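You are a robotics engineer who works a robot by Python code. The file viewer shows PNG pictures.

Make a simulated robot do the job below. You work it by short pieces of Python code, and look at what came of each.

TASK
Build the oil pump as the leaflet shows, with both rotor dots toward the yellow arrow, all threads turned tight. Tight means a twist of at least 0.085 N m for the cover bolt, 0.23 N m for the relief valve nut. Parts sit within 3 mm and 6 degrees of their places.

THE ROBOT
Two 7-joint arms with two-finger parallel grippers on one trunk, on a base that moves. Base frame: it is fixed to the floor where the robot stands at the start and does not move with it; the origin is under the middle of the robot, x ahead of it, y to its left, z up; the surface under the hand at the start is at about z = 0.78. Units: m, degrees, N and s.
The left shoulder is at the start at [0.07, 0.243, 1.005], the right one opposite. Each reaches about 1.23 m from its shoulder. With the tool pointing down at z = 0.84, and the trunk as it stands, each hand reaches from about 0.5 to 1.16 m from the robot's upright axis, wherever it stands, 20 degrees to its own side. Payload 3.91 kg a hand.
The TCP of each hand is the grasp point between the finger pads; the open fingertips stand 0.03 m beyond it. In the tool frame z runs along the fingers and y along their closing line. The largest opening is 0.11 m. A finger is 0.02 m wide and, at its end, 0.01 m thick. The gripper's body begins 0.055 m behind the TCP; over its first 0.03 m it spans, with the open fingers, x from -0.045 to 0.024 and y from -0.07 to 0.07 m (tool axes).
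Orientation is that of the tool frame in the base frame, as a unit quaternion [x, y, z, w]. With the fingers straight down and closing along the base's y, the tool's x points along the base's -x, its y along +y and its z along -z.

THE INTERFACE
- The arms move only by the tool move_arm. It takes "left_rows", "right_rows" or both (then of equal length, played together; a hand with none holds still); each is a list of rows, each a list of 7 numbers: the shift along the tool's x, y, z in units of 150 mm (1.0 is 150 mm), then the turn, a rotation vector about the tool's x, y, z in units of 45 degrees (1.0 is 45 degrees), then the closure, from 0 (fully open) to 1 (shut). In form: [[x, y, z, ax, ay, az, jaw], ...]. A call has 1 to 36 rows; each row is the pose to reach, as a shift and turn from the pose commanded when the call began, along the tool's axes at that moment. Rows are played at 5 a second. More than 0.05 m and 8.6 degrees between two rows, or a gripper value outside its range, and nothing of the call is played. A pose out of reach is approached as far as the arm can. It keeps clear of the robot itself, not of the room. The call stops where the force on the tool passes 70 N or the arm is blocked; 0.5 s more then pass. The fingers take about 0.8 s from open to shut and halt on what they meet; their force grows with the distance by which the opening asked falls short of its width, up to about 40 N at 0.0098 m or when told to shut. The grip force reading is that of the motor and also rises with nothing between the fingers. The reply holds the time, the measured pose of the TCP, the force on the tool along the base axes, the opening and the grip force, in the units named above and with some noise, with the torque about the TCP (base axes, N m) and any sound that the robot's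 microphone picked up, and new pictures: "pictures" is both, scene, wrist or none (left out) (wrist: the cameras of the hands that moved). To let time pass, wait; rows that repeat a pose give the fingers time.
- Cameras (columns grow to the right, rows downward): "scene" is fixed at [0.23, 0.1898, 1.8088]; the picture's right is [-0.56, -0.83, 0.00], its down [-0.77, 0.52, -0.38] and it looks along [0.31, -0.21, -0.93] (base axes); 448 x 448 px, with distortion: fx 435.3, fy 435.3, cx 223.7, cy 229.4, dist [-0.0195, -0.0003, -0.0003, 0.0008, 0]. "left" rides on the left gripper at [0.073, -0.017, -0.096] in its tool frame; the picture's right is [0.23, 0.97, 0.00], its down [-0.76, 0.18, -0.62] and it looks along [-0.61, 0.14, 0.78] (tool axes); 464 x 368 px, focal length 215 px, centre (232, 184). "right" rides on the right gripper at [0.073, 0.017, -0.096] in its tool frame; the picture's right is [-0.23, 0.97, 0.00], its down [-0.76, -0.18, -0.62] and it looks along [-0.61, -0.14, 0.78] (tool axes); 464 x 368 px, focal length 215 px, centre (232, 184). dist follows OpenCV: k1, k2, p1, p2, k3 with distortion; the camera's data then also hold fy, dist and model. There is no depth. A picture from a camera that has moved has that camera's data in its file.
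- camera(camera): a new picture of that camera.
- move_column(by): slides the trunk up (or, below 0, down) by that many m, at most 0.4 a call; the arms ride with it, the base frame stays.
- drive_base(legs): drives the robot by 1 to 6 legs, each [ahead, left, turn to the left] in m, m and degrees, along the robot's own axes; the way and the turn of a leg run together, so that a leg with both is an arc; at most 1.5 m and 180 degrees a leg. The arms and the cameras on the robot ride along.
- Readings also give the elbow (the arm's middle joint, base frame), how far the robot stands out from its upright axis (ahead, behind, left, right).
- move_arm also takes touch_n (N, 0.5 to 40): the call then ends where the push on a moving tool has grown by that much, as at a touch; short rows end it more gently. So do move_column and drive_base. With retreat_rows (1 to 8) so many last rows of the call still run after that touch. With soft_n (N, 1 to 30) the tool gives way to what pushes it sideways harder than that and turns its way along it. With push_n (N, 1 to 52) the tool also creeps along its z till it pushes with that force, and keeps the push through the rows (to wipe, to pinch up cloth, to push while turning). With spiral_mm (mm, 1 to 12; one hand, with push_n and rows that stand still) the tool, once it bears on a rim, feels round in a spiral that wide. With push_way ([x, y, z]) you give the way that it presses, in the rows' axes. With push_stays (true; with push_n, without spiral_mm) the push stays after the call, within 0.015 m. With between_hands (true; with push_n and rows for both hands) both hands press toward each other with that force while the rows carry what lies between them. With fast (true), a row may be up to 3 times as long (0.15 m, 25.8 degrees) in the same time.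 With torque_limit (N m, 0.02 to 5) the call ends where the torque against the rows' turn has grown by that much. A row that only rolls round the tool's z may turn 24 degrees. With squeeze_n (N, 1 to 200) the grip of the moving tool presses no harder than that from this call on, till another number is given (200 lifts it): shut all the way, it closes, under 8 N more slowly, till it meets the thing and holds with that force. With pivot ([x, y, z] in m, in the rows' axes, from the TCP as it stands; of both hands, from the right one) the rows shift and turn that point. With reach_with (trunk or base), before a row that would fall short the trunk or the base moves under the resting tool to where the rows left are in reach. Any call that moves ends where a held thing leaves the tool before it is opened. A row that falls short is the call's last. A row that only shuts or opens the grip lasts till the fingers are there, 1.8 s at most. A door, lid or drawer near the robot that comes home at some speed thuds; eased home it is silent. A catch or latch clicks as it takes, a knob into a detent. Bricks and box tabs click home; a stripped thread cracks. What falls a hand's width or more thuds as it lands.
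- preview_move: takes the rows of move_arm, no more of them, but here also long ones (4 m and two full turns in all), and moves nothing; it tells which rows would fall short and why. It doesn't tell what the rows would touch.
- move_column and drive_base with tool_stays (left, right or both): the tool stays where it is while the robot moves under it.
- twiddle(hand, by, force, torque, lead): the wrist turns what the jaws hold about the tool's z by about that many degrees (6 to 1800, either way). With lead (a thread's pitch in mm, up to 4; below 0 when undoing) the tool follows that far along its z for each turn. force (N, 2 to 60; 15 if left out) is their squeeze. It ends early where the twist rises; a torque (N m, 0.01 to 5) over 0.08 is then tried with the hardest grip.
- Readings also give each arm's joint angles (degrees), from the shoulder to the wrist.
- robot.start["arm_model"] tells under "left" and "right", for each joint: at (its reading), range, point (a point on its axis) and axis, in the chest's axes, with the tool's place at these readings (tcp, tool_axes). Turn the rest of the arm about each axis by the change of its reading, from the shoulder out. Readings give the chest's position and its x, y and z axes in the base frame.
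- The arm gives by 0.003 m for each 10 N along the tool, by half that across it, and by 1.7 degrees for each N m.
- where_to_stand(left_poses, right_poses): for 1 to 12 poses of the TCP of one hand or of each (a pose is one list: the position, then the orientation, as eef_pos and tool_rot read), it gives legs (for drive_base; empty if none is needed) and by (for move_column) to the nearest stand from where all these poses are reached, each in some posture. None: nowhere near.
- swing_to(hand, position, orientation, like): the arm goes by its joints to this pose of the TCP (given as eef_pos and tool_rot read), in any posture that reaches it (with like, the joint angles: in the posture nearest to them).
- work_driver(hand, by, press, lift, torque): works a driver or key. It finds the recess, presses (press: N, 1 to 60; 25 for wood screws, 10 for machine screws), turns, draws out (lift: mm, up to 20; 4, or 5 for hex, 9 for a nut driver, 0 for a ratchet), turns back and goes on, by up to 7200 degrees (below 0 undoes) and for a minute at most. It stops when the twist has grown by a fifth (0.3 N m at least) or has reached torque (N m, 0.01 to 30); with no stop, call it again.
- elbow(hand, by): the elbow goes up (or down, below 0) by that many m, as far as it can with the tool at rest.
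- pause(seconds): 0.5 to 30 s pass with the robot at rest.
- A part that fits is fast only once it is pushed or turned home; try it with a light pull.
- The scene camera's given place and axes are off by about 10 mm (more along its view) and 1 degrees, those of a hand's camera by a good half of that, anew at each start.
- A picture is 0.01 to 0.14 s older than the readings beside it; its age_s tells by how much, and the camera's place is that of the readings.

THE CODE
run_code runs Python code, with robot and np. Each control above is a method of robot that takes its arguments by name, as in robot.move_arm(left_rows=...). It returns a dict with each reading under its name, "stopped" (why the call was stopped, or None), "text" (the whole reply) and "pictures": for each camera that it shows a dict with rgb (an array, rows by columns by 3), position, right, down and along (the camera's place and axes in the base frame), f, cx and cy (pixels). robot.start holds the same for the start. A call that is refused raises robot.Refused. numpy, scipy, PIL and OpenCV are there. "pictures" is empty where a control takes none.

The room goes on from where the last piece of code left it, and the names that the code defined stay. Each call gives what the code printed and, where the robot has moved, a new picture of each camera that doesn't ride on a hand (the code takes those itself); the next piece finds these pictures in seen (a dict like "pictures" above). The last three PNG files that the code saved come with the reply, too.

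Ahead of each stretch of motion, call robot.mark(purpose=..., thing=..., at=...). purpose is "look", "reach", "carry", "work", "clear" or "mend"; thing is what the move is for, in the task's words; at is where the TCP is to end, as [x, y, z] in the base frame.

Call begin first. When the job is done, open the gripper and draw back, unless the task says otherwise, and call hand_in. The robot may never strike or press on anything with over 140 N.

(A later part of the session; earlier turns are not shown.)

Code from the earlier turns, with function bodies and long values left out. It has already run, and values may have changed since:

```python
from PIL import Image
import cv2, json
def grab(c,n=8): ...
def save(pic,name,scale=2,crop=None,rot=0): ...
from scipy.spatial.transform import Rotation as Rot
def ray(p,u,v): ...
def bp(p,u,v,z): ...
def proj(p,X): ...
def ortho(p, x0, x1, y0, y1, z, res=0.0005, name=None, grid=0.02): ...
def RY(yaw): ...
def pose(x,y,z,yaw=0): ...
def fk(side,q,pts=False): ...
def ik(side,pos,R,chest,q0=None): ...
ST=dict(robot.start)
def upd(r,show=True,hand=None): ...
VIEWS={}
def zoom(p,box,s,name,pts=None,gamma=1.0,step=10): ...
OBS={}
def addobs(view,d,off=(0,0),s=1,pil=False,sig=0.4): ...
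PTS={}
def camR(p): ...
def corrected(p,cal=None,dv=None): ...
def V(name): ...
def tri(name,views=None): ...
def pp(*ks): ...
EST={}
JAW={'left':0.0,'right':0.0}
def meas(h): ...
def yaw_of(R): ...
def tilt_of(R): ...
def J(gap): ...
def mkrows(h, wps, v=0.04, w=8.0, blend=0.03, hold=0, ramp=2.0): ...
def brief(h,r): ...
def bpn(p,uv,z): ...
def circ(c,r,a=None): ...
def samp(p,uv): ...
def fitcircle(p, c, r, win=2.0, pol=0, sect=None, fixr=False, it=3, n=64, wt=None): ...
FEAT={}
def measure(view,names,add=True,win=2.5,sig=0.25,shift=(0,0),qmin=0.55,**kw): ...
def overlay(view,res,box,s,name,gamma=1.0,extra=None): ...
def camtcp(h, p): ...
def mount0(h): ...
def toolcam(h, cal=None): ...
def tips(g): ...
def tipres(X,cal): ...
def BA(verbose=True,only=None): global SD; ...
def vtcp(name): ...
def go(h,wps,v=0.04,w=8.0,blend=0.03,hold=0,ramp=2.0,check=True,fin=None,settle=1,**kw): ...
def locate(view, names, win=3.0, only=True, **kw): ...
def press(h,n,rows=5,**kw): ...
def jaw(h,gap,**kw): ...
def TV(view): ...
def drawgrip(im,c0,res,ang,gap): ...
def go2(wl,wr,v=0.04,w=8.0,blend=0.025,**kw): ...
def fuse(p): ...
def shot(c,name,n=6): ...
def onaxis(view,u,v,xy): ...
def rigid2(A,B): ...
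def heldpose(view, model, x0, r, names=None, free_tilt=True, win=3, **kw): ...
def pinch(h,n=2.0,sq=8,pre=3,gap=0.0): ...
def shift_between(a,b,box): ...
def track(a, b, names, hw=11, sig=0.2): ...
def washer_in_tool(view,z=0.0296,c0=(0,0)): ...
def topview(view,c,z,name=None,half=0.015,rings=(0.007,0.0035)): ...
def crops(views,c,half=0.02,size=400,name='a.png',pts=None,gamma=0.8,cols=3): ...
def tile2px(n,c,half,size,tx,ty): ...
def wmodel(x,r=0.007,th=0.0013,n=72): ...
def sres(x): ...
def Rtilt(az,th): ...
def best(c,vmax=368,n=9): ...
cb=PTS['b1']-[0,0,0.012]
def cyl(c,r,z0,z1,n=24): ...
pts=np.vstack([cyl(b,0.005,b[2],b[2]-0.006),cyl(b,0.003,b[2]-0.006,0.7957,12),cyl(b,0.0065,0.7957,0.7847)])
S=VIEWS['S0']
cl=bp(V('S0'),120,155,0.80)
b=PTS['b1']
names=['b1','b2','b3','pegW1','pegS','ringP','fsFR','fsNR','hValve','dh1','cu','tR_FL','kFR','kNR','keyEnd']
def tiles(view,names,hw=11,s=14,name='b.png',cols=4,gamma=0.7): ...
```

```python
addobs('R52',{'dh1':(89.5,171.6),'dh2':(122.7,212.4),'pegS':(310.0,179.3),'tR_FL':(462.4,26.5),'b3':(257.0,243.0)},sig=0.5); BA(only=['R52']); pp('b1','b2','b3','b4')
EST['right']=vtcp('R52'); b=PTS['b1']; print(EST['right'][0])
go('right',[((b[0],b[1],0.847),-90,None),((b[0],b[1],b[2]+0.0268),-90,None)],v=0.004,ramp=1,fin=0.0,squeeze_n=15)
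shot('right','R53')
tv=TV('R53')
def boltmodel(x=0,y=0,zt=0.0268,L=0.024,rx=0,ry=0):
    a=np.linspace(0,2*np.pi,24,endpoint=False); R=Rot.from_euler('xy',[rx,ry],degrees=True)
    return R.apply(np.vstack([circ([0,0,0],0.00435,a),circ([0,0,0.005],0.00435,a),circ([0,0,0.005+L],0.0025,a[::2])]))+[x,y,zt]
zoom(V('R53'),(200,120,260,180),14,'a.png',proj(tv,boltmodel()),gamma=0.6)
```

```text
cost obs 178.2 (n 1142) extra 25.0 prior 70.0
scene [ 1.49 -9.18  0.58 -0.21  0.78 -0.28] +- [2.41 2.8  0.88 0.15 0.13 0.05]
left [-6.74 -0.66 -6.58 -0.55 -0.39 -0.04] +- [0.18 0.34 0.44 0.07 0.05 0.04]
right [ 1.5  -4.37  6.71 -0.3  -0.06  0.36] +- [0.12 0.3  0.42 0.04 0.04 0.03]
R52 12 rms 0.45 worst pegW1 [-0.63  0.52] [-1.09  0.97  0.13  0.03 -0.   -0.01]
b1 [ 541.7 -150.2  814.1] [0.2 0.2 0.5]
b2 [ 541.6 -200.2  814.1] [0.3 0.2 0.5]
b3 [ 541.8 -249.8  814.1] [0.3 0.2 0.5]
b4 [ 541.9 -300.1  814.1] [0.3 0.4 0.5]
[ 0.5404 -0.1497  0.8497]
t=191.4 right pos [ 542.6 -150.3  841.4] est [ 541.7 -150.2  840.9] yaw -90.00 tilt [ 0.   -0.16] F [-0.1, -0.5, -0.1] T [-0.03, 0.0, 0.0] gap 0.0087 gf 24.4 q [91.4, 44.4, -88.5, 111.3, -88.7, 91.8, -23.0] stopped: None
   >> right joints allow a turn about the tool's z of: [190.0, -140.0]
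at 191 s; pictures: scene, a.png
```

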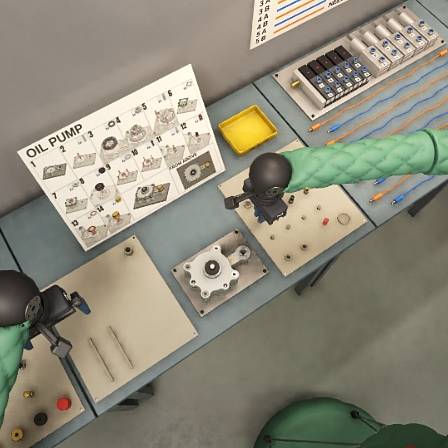

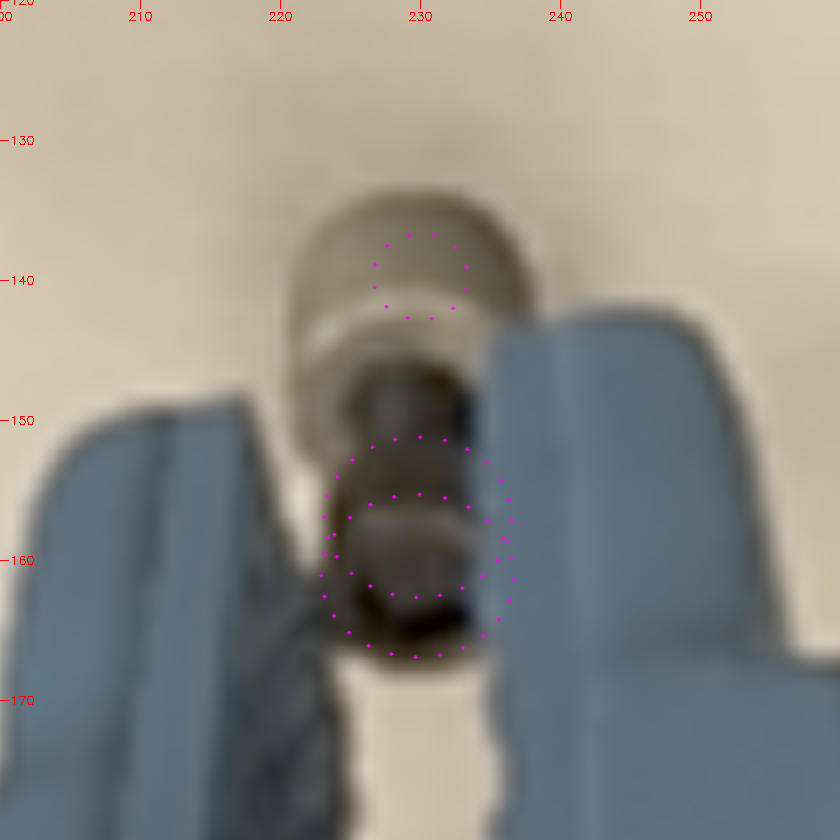

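```python
k=PTS['kFR']; p,R=EST['right']
robot.mark(purpose='carry',thing='cover bolt',at=[float(k[0]),float(k[1]),0.875])
go('right',[((p[0],p[1],0.858),-90,None)],v=0.008,ramp=1)
go('right',[((p[0],p[1]+0.005,0.910),-90,None),((k[0],k[1],0.915),-90,None),((k[0],k[1],0.900),-90,None)],v=0.035,hold=1)
shot('right','R54'); locate('R54',['kDL','fsFL','fsNL','hValve','fsFR','kDN'])
tv=TV('R54')
zoom(V('R54'),(205,115,255,175),15,'a.png',proj(tv,boltmodel()),gamma=0.6)
zoom(V('R54'),(0,0,464,260),2.6,'b.png',proj(V('R54'),np.array([PTS[k] for k in ['kDL','fsFL','fsNL','hValve','fsFR','kDN','kFR','kFL','kNL','kNR']])),step=20)
```

```text
t=192.5 right pos [ 542.4 -149.2  857.1] est [ 541.7 -150.2  858. ] yaw -90.00 tilt [ 0.   -0.16] F [-0.3, 0.0, 0.1] T [0.03, -0.02, 0.01] gap 0.0087 gf 24.6 q [92.3, 44.4, -87.8, 111.2, -87.7, 92.8, -23.1] stopped: None
   >> right joints allow a turn about the tool's z of: [190.0, -140.0]
t=195.3 right pos [524.6  -6.8 898.7] est [525.6  -5.5 900. ] yaw -90.16 tilt [-0.   -0.16] F [1.0, -0.4, -0.3] T [-0.02, 0.05, 0.0] gap 0.0087 gf 24.3 q [95.6, 30.6, -86.8, 108.0, -84.1, 94.2, -12.3] stopped: None
   >> right joints allow a turn about the tool's z of: [180.0, -150.0]
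kDL       c [487.67  83.19 836.56] r 4.85 dpx [0.31 0.78] q 0.45 mad 0.09 REJ
fsFL none
fsNL      c [427.45 103.   792.18] r 6.64 dpx [-1.45 -4.84] q 0.28 mad 0.12 REJ
hValve    c [457.12 -41.84 826.75] r 37.72 dpx [-35.74  -6.42] q 0.14 mad 0.23 REJ
fsFR      c [547.24 -80.96 792.13] r 4.99 dpx [-0.8 -0.1] q 0.80 mad 0.12 
kDN       c [439.82  26.56 836.57] r 4.66 dpx [0.12 0.1 ] q 0.78 mad 0.19 
cost obs 180.6 (n 1146) extra 25.2 prior 72.3
scene [ 1.58 -9.22  0.56 -0.21  0.78 -0.27] +- [2.4  2.79 0.88 0.15 0.13 0.05]
left [-6.77 -0.64 -6.61 -0.55 -0.38 -0.04] +- [0.18 0.34 0.43 0.07 0.05 0.04]
right [ 1.48 -4.35  6.64 -0.29 -0.06  0.36] +- [0.12 0.3  0.41 0.04 0.04 0.03]
R54 2 rms 0.53 worst fsFR [0.73 0.1 ] [ 1.    0.75  0.93 -0.01 -0.04  0.01]
vision tcp [525.92  -5.86 899.85] yaw -90.12 tilt [ 0.08 -0.15]  minus est [ 0.32 -0.34 -0.15]
at 195 s; pictures: scene, a.png, b.png
```

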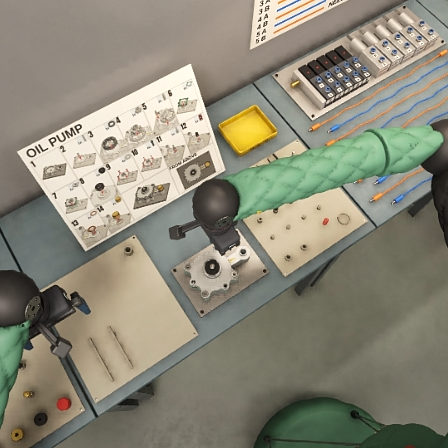

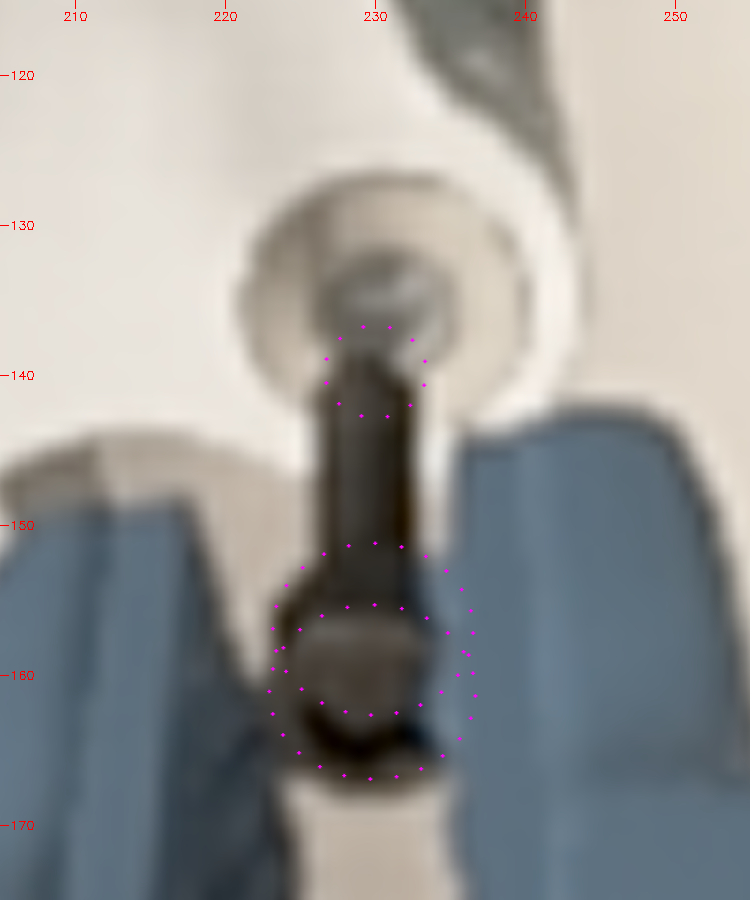

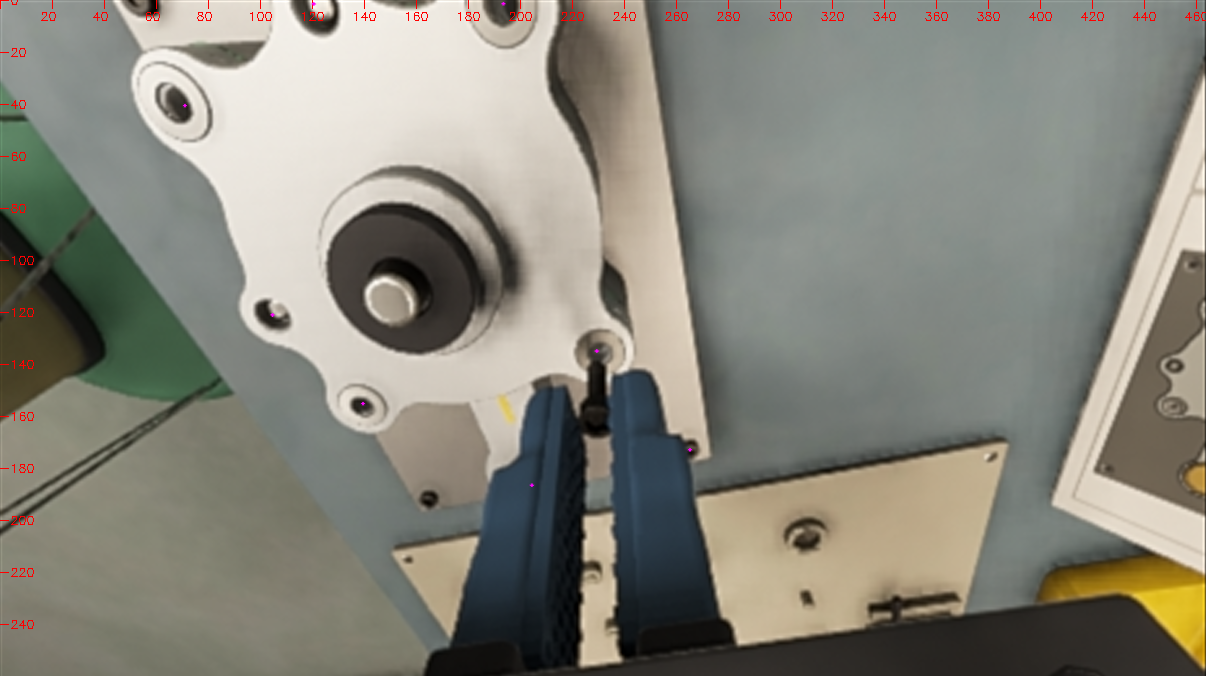

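```python
OBS.pop(('R54','fsFR'),None)
locate('R54',['kDN','fsNR','ringP'],win=2)
for k in ('kFR','kNR','kNL'):
    for r_ in (0.0072,0.0035):
        f=fitcircle(V('R54'),PTS[k]+[0,0,0.0014],r_,win=2.5,sect=[(-60,240)] if k=='kFR' else None)
        if f: print(k,r_,np.round(f['c']*1e3,2),round(f['r']*1e3,2),f['q'],' hole',np.round(PTS[k]*1e3,2), np.round(PTS['h'+k[1:]]*1e3,2))
ims=[zoom(V('R54'),(215,130,245,172),20,None,proj(tv,boltmodel(x=x_,y=-0.0002,L=L_)),gamma=0.5,step=5) for x_,L_ in ((-0.0006,0.022),(-0.0006,0.024))]
Image.fromarray(np.hstack(ims)).save('a.png')
```

```text
kDN       c [439.78  26.54 836.58] r 4.65 dpx [0.08 0.13] q 0.78 mad 0.19 
fsNR      c [426.32 -80.5  792.07] r 4.54 dpx [-0.11 -0.22] q 0.75 mad 0.22 
ringP     c [ 596.42 -150.35  791.8 ] r 6.55 dpx [-0.1   0.07] q 0.91 mad 0.11 
cost obs 179.1 (n 1148) extra 25.1 prior 71.0
scene [ 1.5  -9.26  0.54 -0.21  0.78 -0.28] +- [2.4  2.79 0.88 0.15 0.13 0.05]
left [-6.75 -0.65 -6.61 -0.55 -0.38 -0.04] +- [0.18 0.34 0.43 0.07 0.05 0.04]
right [ 1.48 -4.36  6.65 -0.3  -0.06  0.36] +- [0.12 0.3  0.41 0.04 0.04 0.03]
R54 3 rms 0.18 worst fsNR [0.11 0.22] [ 0.67  0.63  0.44 -0.   -0.01  0.03]
vision tcp [525.58  -5.97 899.35] yaw -90.10 tilt [ 0.05 -0.15]  minus est [-0.03 -0.45 -0.65]
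kFR 0.0072 [526.36  -5.68 838.05] 7.51 0.9433962264150944  hole [525.6   -5.54 836.65] [525.21  -5.23 819.64]
kFR 0.0035 [526.25  -6.03 838.05] 3.84 0.8867924528301887  hole [525.6   -5.54 836.65] [525.21  -5.23 819.64]
kNR 0.0072 [450.94  -5.55 838.03] 7.27 0.671875  hole [450.06  -5.6  836.63] [449.45  -5.25 819.73]
kNR 0.0035 [450.05  -6.07 838.03] 3.57 1.0  hole [450.06  -5.6  836.63] [449.45  -5.25 819.73]
kNL 0.0072 [448.89  75.27 837.98] 7.57 0.859375  hole [449.89  74.65 836.58] [449.3   74.79 819.59]
kNL 0.0035 [448.42  75.3  837.98] 3.69 0.90625  hole [449.89  74.65 836.58] [449.3   74.79 819.59]
at 195 s; pictures: a.png
```

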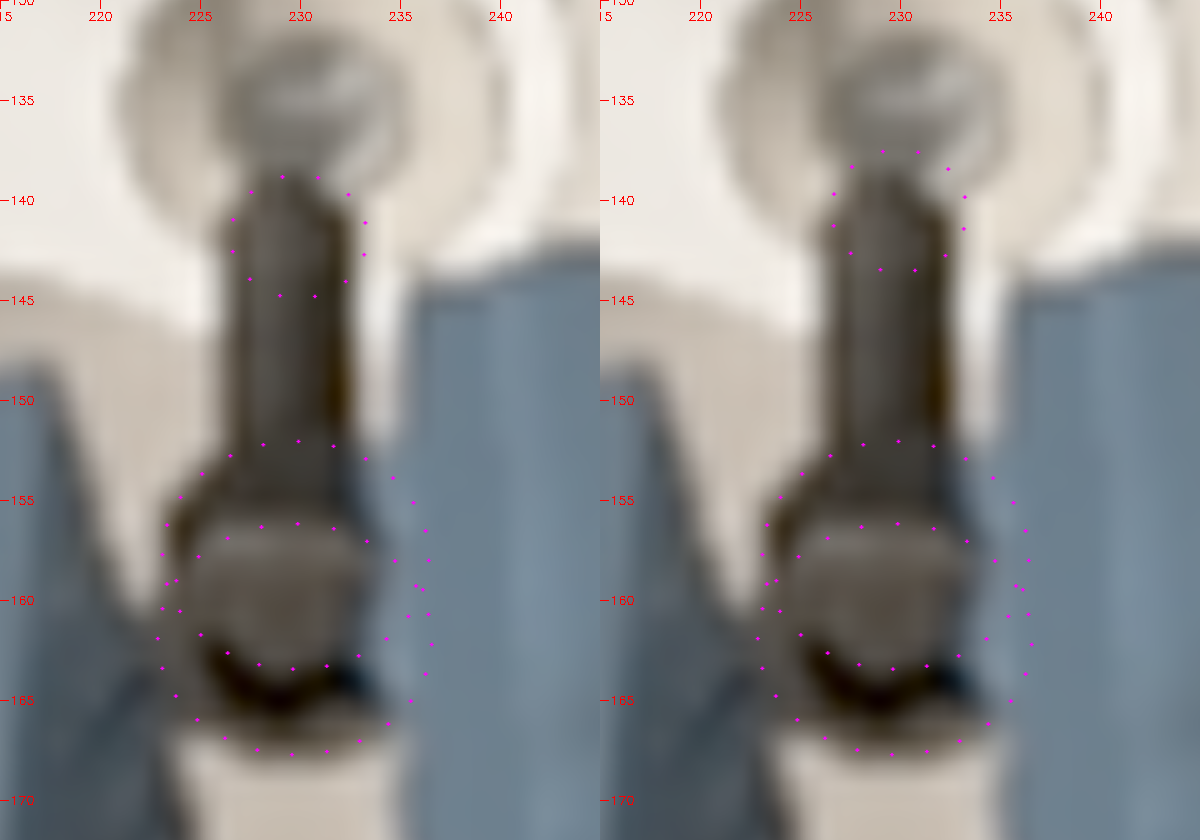

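```python
EST['right']=vtcp('R54')
go('right',[((0.5260,-0.0048,0.896),-90,None),((0.5260,-0.0048,0.8695),-90,None)],v=0.004,ramp=1,touch_n=2.5)
shot('right','R55'); locate('R55',['kDN','fsNR','ringP'],win=2)
zoom(V('R55'),(205,125,255,185),15,'a.png',proj(TV('R55'),boltmodel(x=-0.0006,y=-0.0002)[:48]),gamma=0.6)
```

```text
t=197.7 right pos [525.9  -5.2 874.6] est [525.9  -5.2 874.6] yaw -90.00 tilt [-0.24 -0.24] F [-1.1, 0.4, 1.8] T [0.02, 0.11, 0.0] gap 0.0087 gf 24.2 q [94.0, 30.5, -87.7, 108.2, -85.7, 93.0, -12.2] stopped: stopped in row 9 (right hand): the force on the tool changed by as much as was asked; the commanded pose now lies on the row's line, as far along as the tool got
   >> right joints allow a turn about the tool's z of: [180.0, -150.0]
   >> stopped in row 9 (right hand): the force on the tool changed by as much as was asked; the commanded pose now lies on the row's line, as far along as the tool got
kDN       c [439.66  26.51 836.64] r 4.85 dpx [-0.03  0.19] q 0.69 mad 0.09 
fsNR      c [426.49 -80.52 792.07] r 4.84 dpx [ 0.03 -0.22] q 0.61 mad 0.29 
ringP     c [ 596.75 -150.31  791.86] r 6.69 dpx [0.13 0.01] q 0.94 mad 0.09 
cost obs 179.9 (n 1154) extra 25.1 prior 71.8
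scene [ 1.58 -9.11  0.53 -0.2   0.78 -0.27] +- [2.4  2.79 0.88 0.15 0.13 0.05]
left [-6.75 -0.66 -6.63 -0.56 -0.39 -0.04] +- [0.18 0.34 0.43 0.07 0.05 0.04]
right [ 1.48 -4.38  6.63 -0.3  -0.06  0.36] +- [0.12 0.3  0.41 0.04 0.04 0.03]
R55 3 rms 0.18 worst fsNR [-0.02  0.22] [-0.22  0.5  -0.42 -0.01  0.01 -0.04]
vision tcp [525.25  -4.82 873.36] yaw -90.06 tilt [-0.22 -0.21]  minus est [-0.65  0.38 -1.24]
at 198 s; pictures: scene, a.png
```

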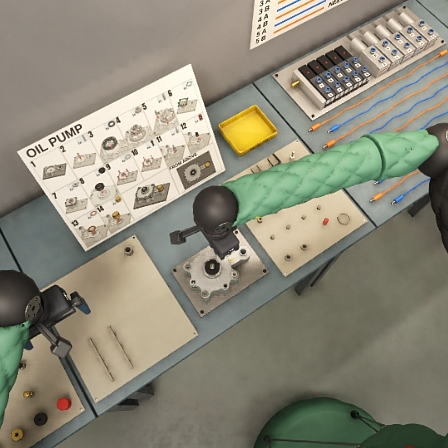

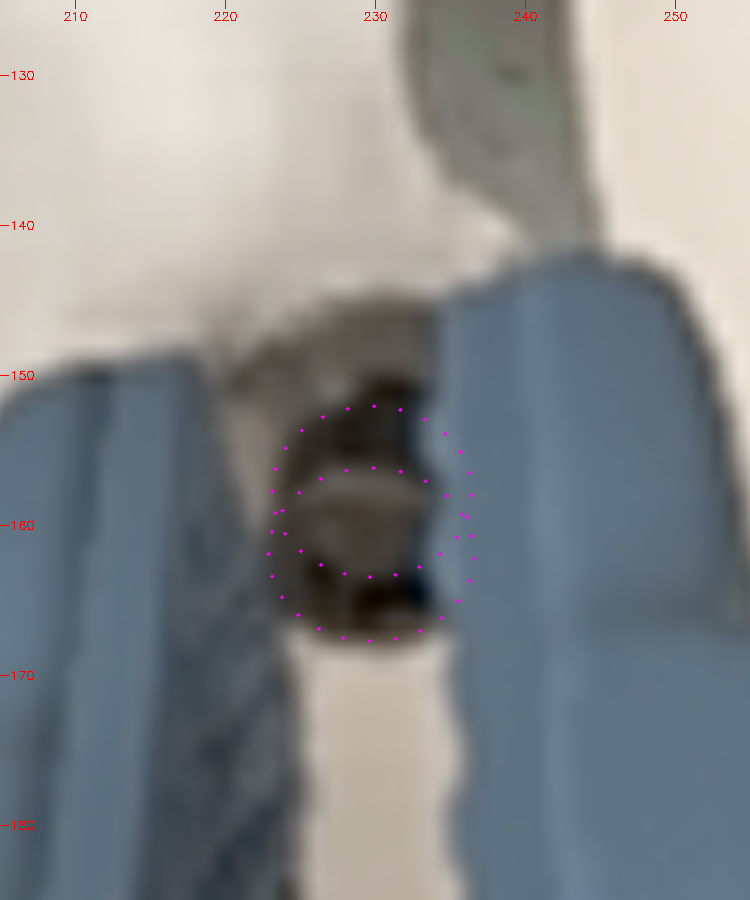

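```python
robot.mark(purpose='work',thing='cover bolt',at=[0.5255,-0.0053,0.870])
r=upd(robot.twiddle(hand='right',by=360,force=15,torque=0.12,lead=0.8),False); EST['right']=meas('right'); JAW['right']=J(ST['right_finger_gap']); brief('right',r)
shot('right','R56')
zoom(V('R56'),(0,0,464,260),2.6,'b.png',None,step=20)
zoom(V('R56'),(205,125,255,185),15,'a.png',proj(TV('R56'),boltmodel(x=-0.0006,y=-0.0002)[:48]),gamma=0.6)
```

```text
t=222.6 right pos [524.7  -5.9 873.4] est [524.7  -5.9 873.4] yaw -90.16 tilt [0.49 0.16] F [-0.9, 0.5, 0.7] T [0.0, -0.02, -0.02] gap 0.0159 gf 0.0 q [88.4, 30.3, -81.0, 108.7, -89.6, 97.7, -11.7] stopped: None
   >> fingers rolled: 360.0
   >> strokes: 4
at 223 s; pictures: scene, b.png, a.png
```

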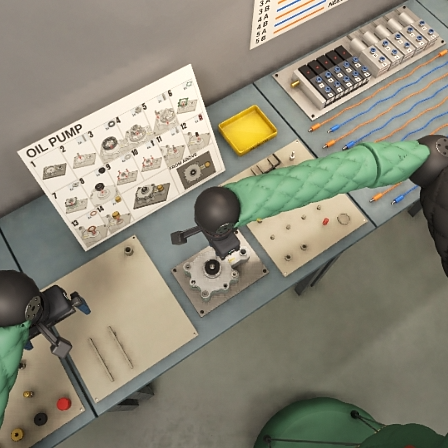

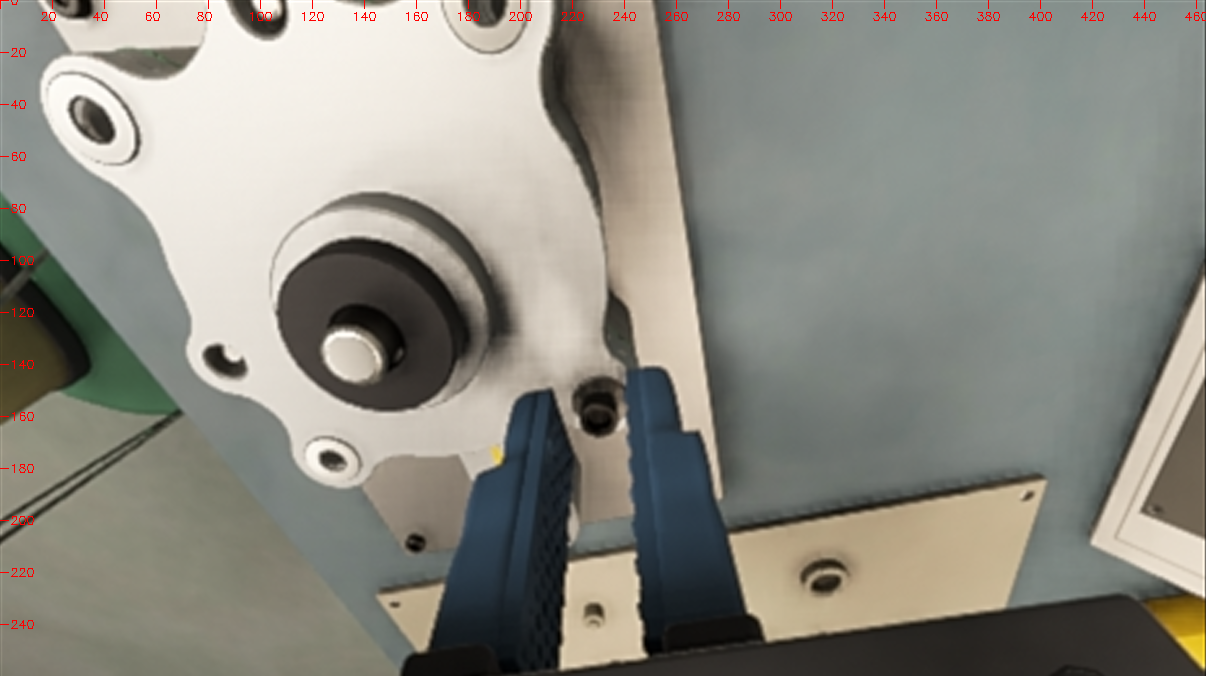

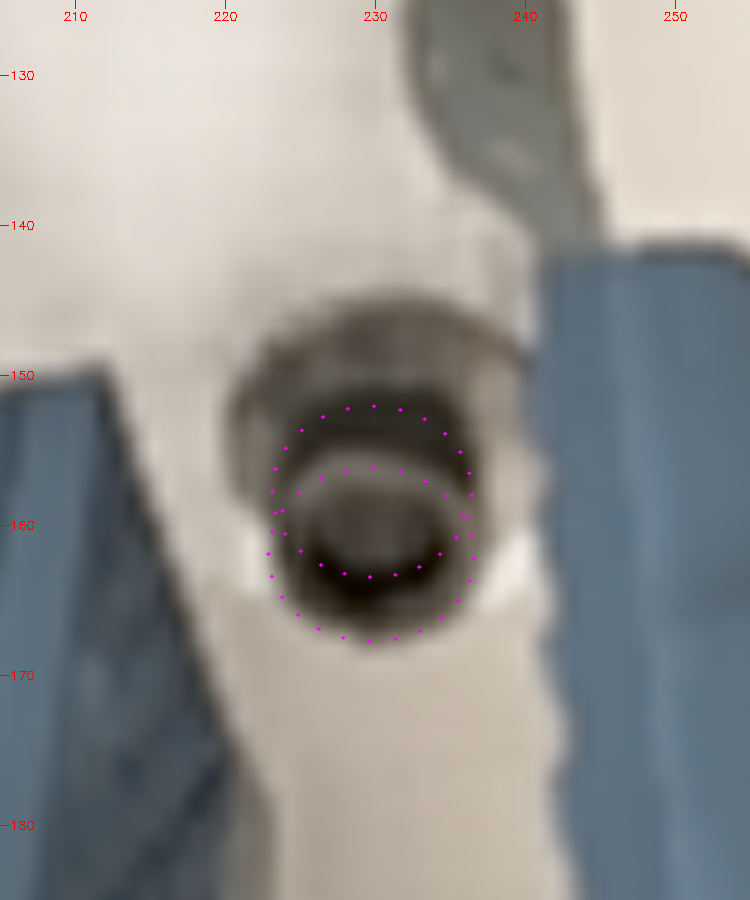

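```python
locate('R56',['kDN','fsNR','ringP'],win=2)
def headz(view,xy,z0=0.846,show=True):
    # height of a bolt head's top from its far silhouette edge and top ring, bolt on the axis xy
    p=V(view); az=np.degrees(np.arctan2(*(np.array(xy)-p['position'][:2])[::-1]))
    f=fitcircle(p,[xy[0],xy[1],z0],0.0044,win=2,pol=1,sect=[(az-75,az+75)],fixr=True)
    X=onaxis(view,*f['uv'],xy); 
    if show: print(view,'head top',X,'q %.2f'%f['q'],'uv',np.round(f['uv'],2))
    return X
for v in ('R55','R56'): headz(v,PTS['hFR'][:2])
print(vtcp('R55')[0],vtcp('R56')[0])
```

```text
kDN       c [439.64  26.49 836.7 ] r 4.82 dpx [-0.02  0.18] q 0.70 mad 0.11 
fsNR      c [426.49 -80.29 792.07] r 4.78 dpx [-0.04 -0.35] q 0.64 mad 0.29 
ringP     c [ 596.7  -150.58  792.03] r 6.59 dpx [0.09 0.15] q 0.97 mad 0.09 
cost obs 181.2 (n 1160) extra 25.3 prior 72.7
scene [ 1.62 -9.03  0.51 -0.2   0.78 -0.27] +- [2.4  2.78 0.88 0.15 0.13 0.05]
left [-6.76 -0.67 -6.65 -0.56 -0.39 -0.04] +- [0.18 0.34 0.43 0.07 0.05 0.04]
right [ 1.48 -4.39  6.61 -0.31 -0.06  0.36] +- [0.12 0.3  0.41 0.04 0.04 0.03]
R56 3 rms 0.25 worst fsNR [0.05 0.36] [ 0.34  0.51 -0.67  0.01  0.01 -0.  ]
vision tcp [524.58  -5.64 872.64] yaw -90.23 tilt [0.5  0.17]  minus est [-0.12  0.26 -0.76]
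R55 head top [525.05  -5.2  848.06] q 0.81 uv [229.74 162.85]
R56 head top [525.19  -5.24 847.62] q 1.00 uv [230.28 162.22]
[ 0.5252 -0.0048  0.8734] [ 0.5246 -0.0056  0.8726]
at 223 s; pictures: none, as the robot has not moved
```

```python
import time; t0=time.time()
def tw(by,view,xy,force=15,torque=0.12,lead=0.8,marks=('kDN','fsNR','ringP'),z0=0.846):
    import io,contextlib
    r=upd(robot.twiddle(hand='right',by=by,force=force,torque=torque,lead=lead),False); EST['right']=meas('right'); JAW['right']=J(ST['right_finger_gap']); brief('right',r)
    shot('right',view); locate(view,list(marks),win=2); X=headz(view,xy,z0)
    zoom(V(view),(205,130,255,180),15,'a.png',proj(V(view),circ(X*1e-3,0.0044)[::2]),gamma=0.6); return r
tw(720,'R57',PTS['hFR'][:2]); print(time.time()-t0)
```

```text
t=268.3 right pos [525.5  -5.5 872.3] est [525.5  -5.5 872.3] yaw -90.97 tilt [-0.24  0.25] F [-0.3, -0.6, -0.4] T [0.0, 0.01, 0.02] gap 0.017 gf 0.0 q [83.4, 29.4, -75.2, 108.4, -92.1, 102.4, -11.1] stopped: None
   >> fingers rolled: 720.0
   >> strokes: 6
kDN       c [439.65  26.56 836.72] r 4.79 dpx [-0.06  0.08] q 0.62 mad 0.10 
fsNR      c [426.17 -80.14 792.07] r 4.66 dpx [-0.38 -0.39] q 0.59 mad 0.32 
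ringP     c [ 596.83 -150.07  791.98] r 6.70 dpx [ 0.15 -0.13] q 0.88 mad 0.09 
cost obs 183.0 (n 1166) extra 25.3 prior 73.2
scene [ 1.72 -8.81  0.52 -0.19  0.77 -0.27] +- [2.4  2.78 0.88 0.15 0.13 0.05]
left [-6.75 -0.69 -6.64 -0.56 -0.39 -0.04] +- [0.18 0.34 0.43 0.07 0.05 0.04]
right [ 1.48 -4.42  6.62 -0.31 -0.06  0.37] +- [0.12 0.3  0.41 0.04 0.04 0.03]
R57 3 rms 0.29 worst fsNR [0.25 0.24] [-0.23 -0.03 -0.41 -0.02  0.01 -0.04]
vision tcp [524.9   -5.72 871.39] yaw -91.04 tilt [-0.21  0.27]  minus est [-0.6  -0.22 -0.91]
R57 head top [525.2   -5.24 845.24] q 0.88 uv [230.26 161.22]
89.48671460151672
at 268 s; pictures: scene, a.png
```

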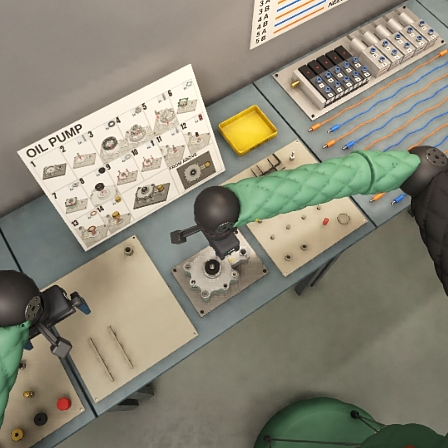

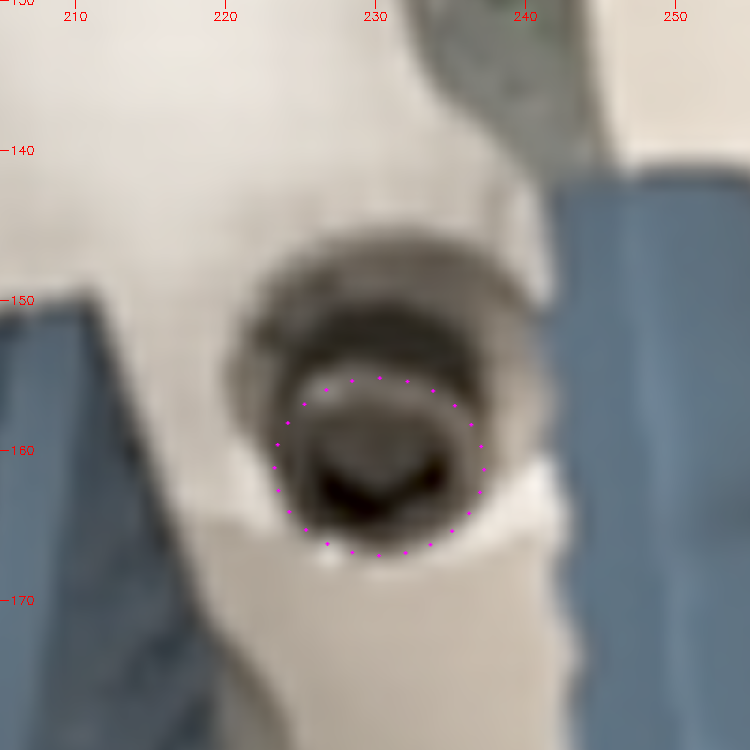

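```python
r=tw(900,'R58',PTS['hFR'][:2],lead=0.9,z0=0.844); print(r['text'])
```

```text
t=300.4 right pos [525.8  -5.2 872.1] est [525.8  -5.2 872.1] yaw -79.13 tilt [-0.84  0.25] F [-0.7, -0.3, 0.2] T [0.0, 0.01, -0.02] gap 0.017 gf 0.0 q [82.4, 29.1, -74.0, 108.1, -92.2, 103.4, -23.0] stopped: the twist at the wrist rose to the torque asked for
   >> fingers rolled: 393.0
   >> strokes: 5
   >> stopped: the twist at the wrist rose to the torque asked for
kDN       c [439.64  26.56 836.75] r 4.89 dpx [-0.09  0.04] q 0.69 mad 0.17 
fsNR      c [426.5  -80.73 792.07] r 4.77 dpx [ 0.17 -0.04] q 0.62 mad 0.27 
ringP     c [ 596.66 -150.42  792.09] r 6.73 dpx [-0.02  0.07] q 0.81 mad 0.09 
cost obs 183.4 (n 1172) extra 25.4 prior 73.7
scene [ 1.73 -8.83  0.5  -0.19  0.77 -0.27] +- [2.4  2.78 0.88 0.15 0.13 0.05]
left [-6.75 -0.68 -6.66 -0.57 -0.39 -0.04] +- [0.18 0.34 0.43 0.07 0.05 0.04]
right [ 1.49 -4.42  6.61 -0.31 -0.06  0.37] +- [0.12 0.29 0.41 0.04 0.04 0.03]
R58 3 rms 0.13 worst fsNR [-0.18  0.04] [-0.01  0.44 -0.53  0.02  0.01 -0.02]
vision tcp [525.18  -5.14 871.28] yaw -79.18 tilt [-0.8   0.29]  minus est [-0.62  0.06 -0.82]
R58 head top [525.17  -5.24 844.14] q 0.88 uv [230.41 161.23]
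clock: 300.4
left_eef_pos: [0.5216, 0.36, 1.0017]
left_tool_rot: [-0.001, 1.0, 0.002, -0.003]
left_ft_force: [-0.5, 0.0, -0.3]
left_mean force: [0.0, -0.12, 0.26]
left_ft_torque: [0.0, 0.03, -0.01]
left_finger_gap: 0.1099
left_finger_force: 0.1
left_joint angles: [96.9, 61.6, -77.0, 110.1, 99.6, -106.8, 50.4]
left_elbow: [0.1785, 0.6994, 1.0473]
right_eef_pos: [0.5258, -0.0052, 0.8721]
right_tool_rot: [0.637, 0.771, -0.003, -0.007]
right_ft_force: [-0.7, -0.3, 0.2]
right_mean force: [-0.26, 0.44, -0.22]
right_ft_torque: [0.0, 0.01, -0.02]
right_finger_gap: 0.017
right_finger_force: 0.0
right_joint angles: [82.4, 29.1, -74.0, 108.1, -92.2, 103.4, -23.0]
right_elbow: [0.3779, -0.4751, 0.9523]
trunk travel left (down, up): [-0.451, 0.489]
robot x, y, heading: [-0.179, 0.0014, -0.1]
stands out: [0.764, 0.27, 0.793, 0.557]
chest position: [-0.1681, 0.0018, 1.004]
chest axes: [[1.0, -0.0014, -0.0096], [0.0014, 1.0, -0.0023], [0.0096, 0.0023, 1.0]]
fingers rolled: 393.0
strokes: 5
stopped: the twist at the wrist rose to the torque asked for
at 300 s; pictures: scene, a.png
```

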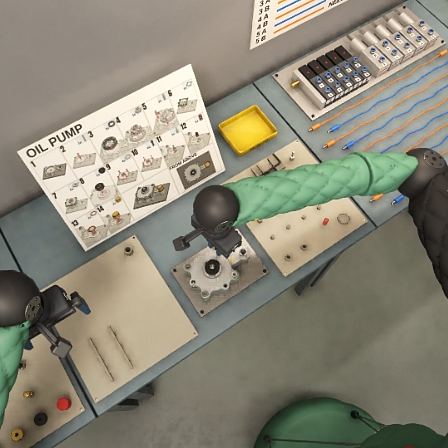

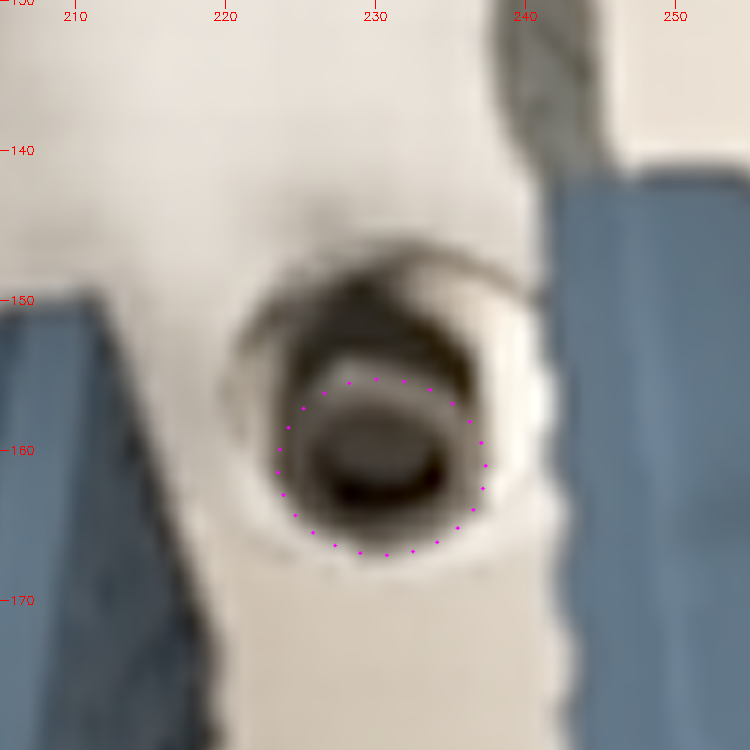

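```python
r=robot.camera(camera='right'); print([k for k in r.keys()]); print(r['text'][:600])
```

```text
['stopped', 'text', 'taken', 'pictures']
taken
at 300 s; pictures: none, as the robot has not moved
```

```python
def tz(n=4):
    a=[]
    for i in range(n):
        r=upd(robot.pause(seconds=0.5),False); a.append(ST['right_ft_torque'][2])
    return a
jaw('right',0.0,squeeze_n=200)
y0=yaw_of(meas('right')[1]); t_0=ST['right_ft_torque'][2]
rows=[[0,0,0,0,0,0.6*(i+1)/45,1.0] for i in range(12)]
r=upd(robot.move_arm(right_rows=rows,torque_limit=0.12),False); EST['right']=meas('right'); brief('right',r)
print('turned',y0-yaw_of(meas('right')[1]),'tz',t_0,tz(4))
```

```text
t=301.0 right pos [526.1  -6.  872.2] est [525.8  -5.2 872.1] yaw -79.13 tilt [-0.55  0.6 ] F [-1.1, 0.0, 1.8] T [0.04, -0.06, -0.01] gap 0.0077 gf 39.6 q [82.3, 29.2, -73.9, 108.2, -92.4, 103.1, -23.0] stopped: None
   >> right joints allow a turn about the tool's z of: [190.0, -140.0]
t=302.0 right pos [526.1  -6.  872.2] est [526.1  -6.  872.2] yaw -79.78 tilt [-0.62  0.51] F [-2.2, -2.3, 1.0] T [-0.07, -0.05, 0.0] gap 0.0076 gf 40.2 q [84.3, 29.6, -76.2, 108.2, -91.1, 101.4, -22.4] stopped: stopped in row 3 (right hand): the torque grew by the amount asked; the commanded pose is now the measured one
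   >> right joints allow a turn about the tool's z of: [190.0, -140.0]
   >> stopped in row 3 (right hand): the torque grew by the amount asked; the commanded pose is now the measured one
turned 0.6457994578500603 tz -0.01 [0.01, 0.02, 0.05, 0.04]
at 304 s; pictures: scene
```

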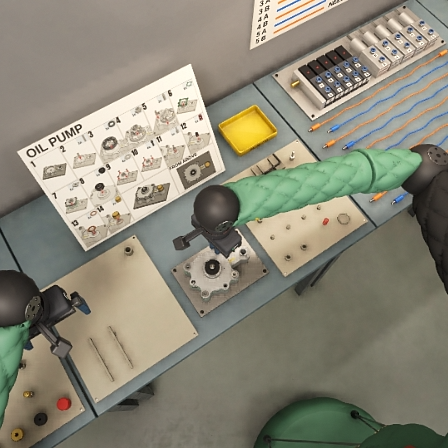

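```python
def headuv(view,c,r=0.0046):
    p=V(view); az=np.degrees(np.arctan2(*(np.array(c[:2])-p['position'][:2])[::-1]))
    f=fitcircle(p,c,r,win=4,pol=1,sect=[(az-85,az+85)],fixr=True); return f
f=headuv('R52',PTS['b1']); print('calibration',f['uv'],f['q'])
f=headuv('R52',PTS['b2']); print('calibration',f['uv'],f['q'],proj(V('R52'),PTS['b2']))
def tobolt(k,view,frm):
    b=PTS[k]; p,R=EST['right']
    robot.mark(purpose='reach',thing='cover bolt',at=[float(b[0]),float(b[1]),0.841])
    go('right',frm+[((b[0],b[1]+0.005,0.885),-90,None),((b[0],b[1],0.850),-90,0.022)],v=0.04,hold=1)
    shot('right',view); f=headuv(view,b); OBS[(view,k)]=(f['uv'][0],f['uv'][1],0.4); BA(False)
    locate(view,['ringP'],win=3)
    zoom(V(view),(0,0,464,260),2.6,'b.png',proj(V(view),np.array([PTS[n] for n in ['b1','b2','b3','b4','pegW1','pegW3','pegW4','pegS','ringP','dh1','dh2','cu','keyEnd','nut','spring','ringC','tR_NL','tR_FL']])),step=20)
    zoom(V(view),(205,125,255,175),14,'a.png',proj(V(view),circ(b,0.0046)[::2]),gamma=0.6)
p,R=EST['right']
robot.mark(purpose='clear',thing='cover bolt',at=[float(p[0]),float(p[1]),0.895])
jaw('right',0.020)
tobolt('b2','R59',[((p[0],p[1],0.900),-82,None)])
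```

```text
calibration [232.66   154.7315] 1.0
calibration [246.8839 206.7502] 1.0 [[246.4733 206.4522]]
t=305.2 right pos [526.   -6.2 872. ] est [526.1  -6.  872.2] yaw -79.78 tilt [-0.7   0.59] F [0.5, -0.2, 0.1] T [0.0, 0.05, -0.01] gap 0.0196 gf 0.0 q [84.3, 29.6, -76.2, 108.2, -91.0, 101.5, -22.4] stopped: None
   >> right joints allow a turn about the tool's z of: [190.0, -140.0]
t=307.6 right pos [ 541.5 -199.2  848.9] est [ 541.5 -200.2  850. ] yaw -89.84 tilt [0.24 0.24] F [-0.6, 0.4, -0.1] T [0.01, 0.01, -0.01] gap 0.0216 gf 0.1 q [85.1, 48.8, -79.1, 112.3, -90.6, 97.3, -27.1] stopped: None
   >> right joints allow a turn about the tool's z of: [200.0, -140.0]
ringP     c [ 596.63 -150.22  792.05] r 7.09 dpx [-0.07 -0.04] q 0.83 mad 0.11 
cost obs 184.4 (n 1176) extra 25.2 prior 74.8
scene [ 1.61 -8.81  0.5  -0.18  0.78 -0.28] +- [2.39 2.78 0.88 0.15 0.13 0.05]
left [-6.76 -0.69 -6.63 -0.56 -0.39 -0.04] +- [0.18 0.33 0.43 0.07 0.05 0.04]
right [ 1.48 -4.42  6.64 -0.31 -0.06  0.36] +- [0.12 0.29 0.41 0.04 0.04 0.03]
R59 2 rms 0.34 worst b2 [-0.45 -0.13] [-0.89  0.19 -0.03  0.    0.01 -0.02]
vision tcp [ 540.47 -199.27  848.86] yaw -89.88 tilt [0.22 0.3 ]  minus est [-1.05  0.9  -1.14]
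at 308 s; pictures: scene, b.png, a.png
```

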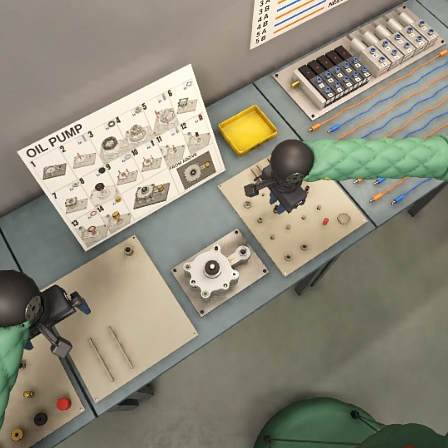

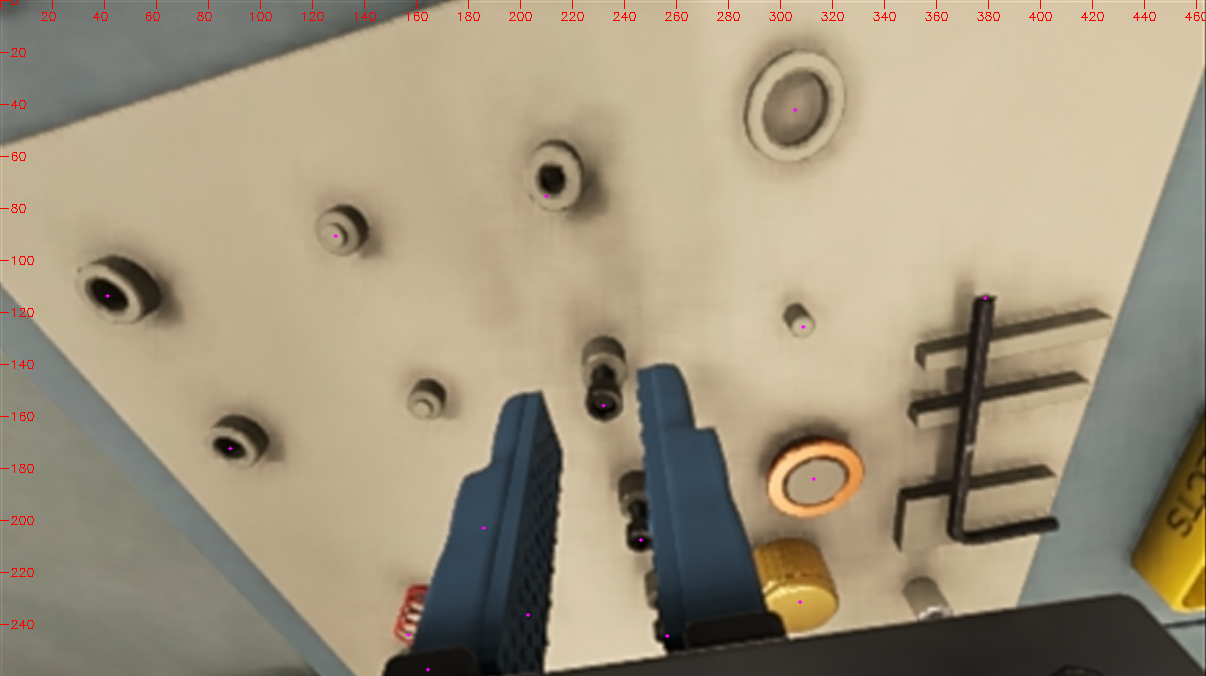

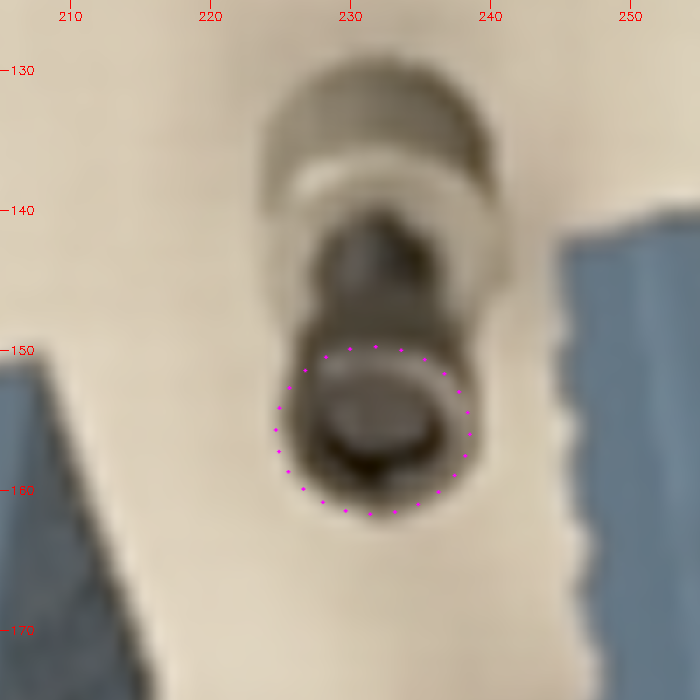

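```python
def pickbolt(k,view,hole,view2,marks,zc=0.915):
    EST['right']=vtcp(view); b=PTS[k]; h=PTS[hole]
    go('right',[((b[0],b[1],0.8465),-90,None),((b[0],b[1],b[2]+0.0268),-90,None)],v=0.004,ramp=1,fin=0.0,squeeze_n=15)
    assert 0.0075<ST['right_finger_gap']<0.0095
    robot.mark(purpose='carry',thing='cover bolt',at=[float(h[0]),float(h[1]),0.874])
    go('right',[((b[0],b[1],0.858),-90,None)],v=0.008,ramp=1)
    go('right',[((b[0],b[1]+0.005,zc-0.005),-90,None),((h[0],h[1],zc),-90,None),((h[0],h[1],0.900),-90,None)],v=0.04,hold=1)
    shot('right',view2); locate(view2,marks)
    tv=TV(view2)
    zoom(V(view2),(210,120,250,172),18,'a.png',proj(tv,boltmodel(L=0.022)),gamma=0.5,step=5)
    zoom(V(view2),(0,0,464,260),2.6,'b.png',proj(V(view2),np.array([PTS[k] for k in ['kDL','fsFL','fsNL','fsNR','hValve','fsFR','kDN','kFR','kFL','kNL','kNR']])),step=20)
pickbolt('b2','R59','hNL','R60',['kDL','fsFL','fsNL','fsNR','kDN'],zc=0.932)
```

```text
t=310.0 right pos [ 541.9 -200.6  841.8] est [ 541.7 -200.2  840.9] yaw -90.08 tilt [0.08 0.08] F [-0.2, 0.3, 0.3] T [-0.01, 0.0, -0.03] gap 0.009 gf 21.6 q [84.7, 48.8, -79.3, 112.1, -91.1, 97.2, -27.2] stopped: None
   >> right joints allow a turn about the tool's z of: [200.0, -140.0]
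t=311.1 right pos [ 542.7 -201.1  858.2] est [ 541.7 -200.2  858. ] yaw -90.08 tilt [0.08 0.08] F [-0.3, -0.8, -0.1] T [0.0, -0.01, -0.05] gap 0.009 gf 21.6 q [85.6, 48.6, -78.6, 111.9, -90.0, 98.3, -27.1] stopped: None
   >> right joints allow a turn about the tool's z of: [200.0, -140.0]
t=314.1 right pos [451.5  75.1 898.6] est [449.3  74.8 900. ] yaw -90.00 tilt [-0.24 -0.24] F [-1.0, 0.6, 0.1] T [0.01, -0.01, 0.0] gap 0.0089 gf 21.3 q [92.7, 23.2, -82.6, 112.6, -84.8, 96.8, -0.2] stopped: None
   >> right joints allow a turn about the tool's z of: [170.0, -170.0]
kDL       c [487.76  83.63 836.62] r 4.53 dpx [ 0.07 -0.19] q 0.86 mad 0.11 
fsFL      c [548.29 100.47 792.19] r 4.47 dpx [-0.    0.11] q 0.66 mad 0.28 
fsNL      c [426.72 100.64 792.18] r 4.26 dpx [ 0.17 -0.06] q 0.89 mad 0.09 
fsNR      c [427.58 -79.03 792.05] r 5.64 dpx [ 0.65 -0.96] q 0.48 mad 0.16 REJ
kDN       c [439.21  26.47 836.75] r 3.85 dpx [-0.48  0.17] q 0.84 mad 0.12 
cost obs 186.5 (n 1184) extra 25.5 prior 75.1
scene [ 1.6  -8.81  0.48 -0.19  0.78 -0.28] +- [2.39 2.78 0.88 0.15 0.13 0.05]
left [-6.76 -0.69 -6.64 -0.57 -0.39 -0.04] +- [0.18 0.33 0.43 0.07 0.05 0.04]
right [ 1.47 -4.41  6.63 -0.31 -0.06  0.36] +- [0.12 0.29 0.41 0.04 0.04 0.03]
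R60 4 rms 0.29 worst kDN [ 0.48 -0.16] [ 0.53 -0.14 -0.    0.02 -0.01  0.05]
vision tcp [450.71  74.98 898.45] yaw -89.99 tilt [-0.17 -0.2 ]  minus est [ 1.4   0.22 -1.55]
at 314 s; pictures: scene, a.png, b.png
```

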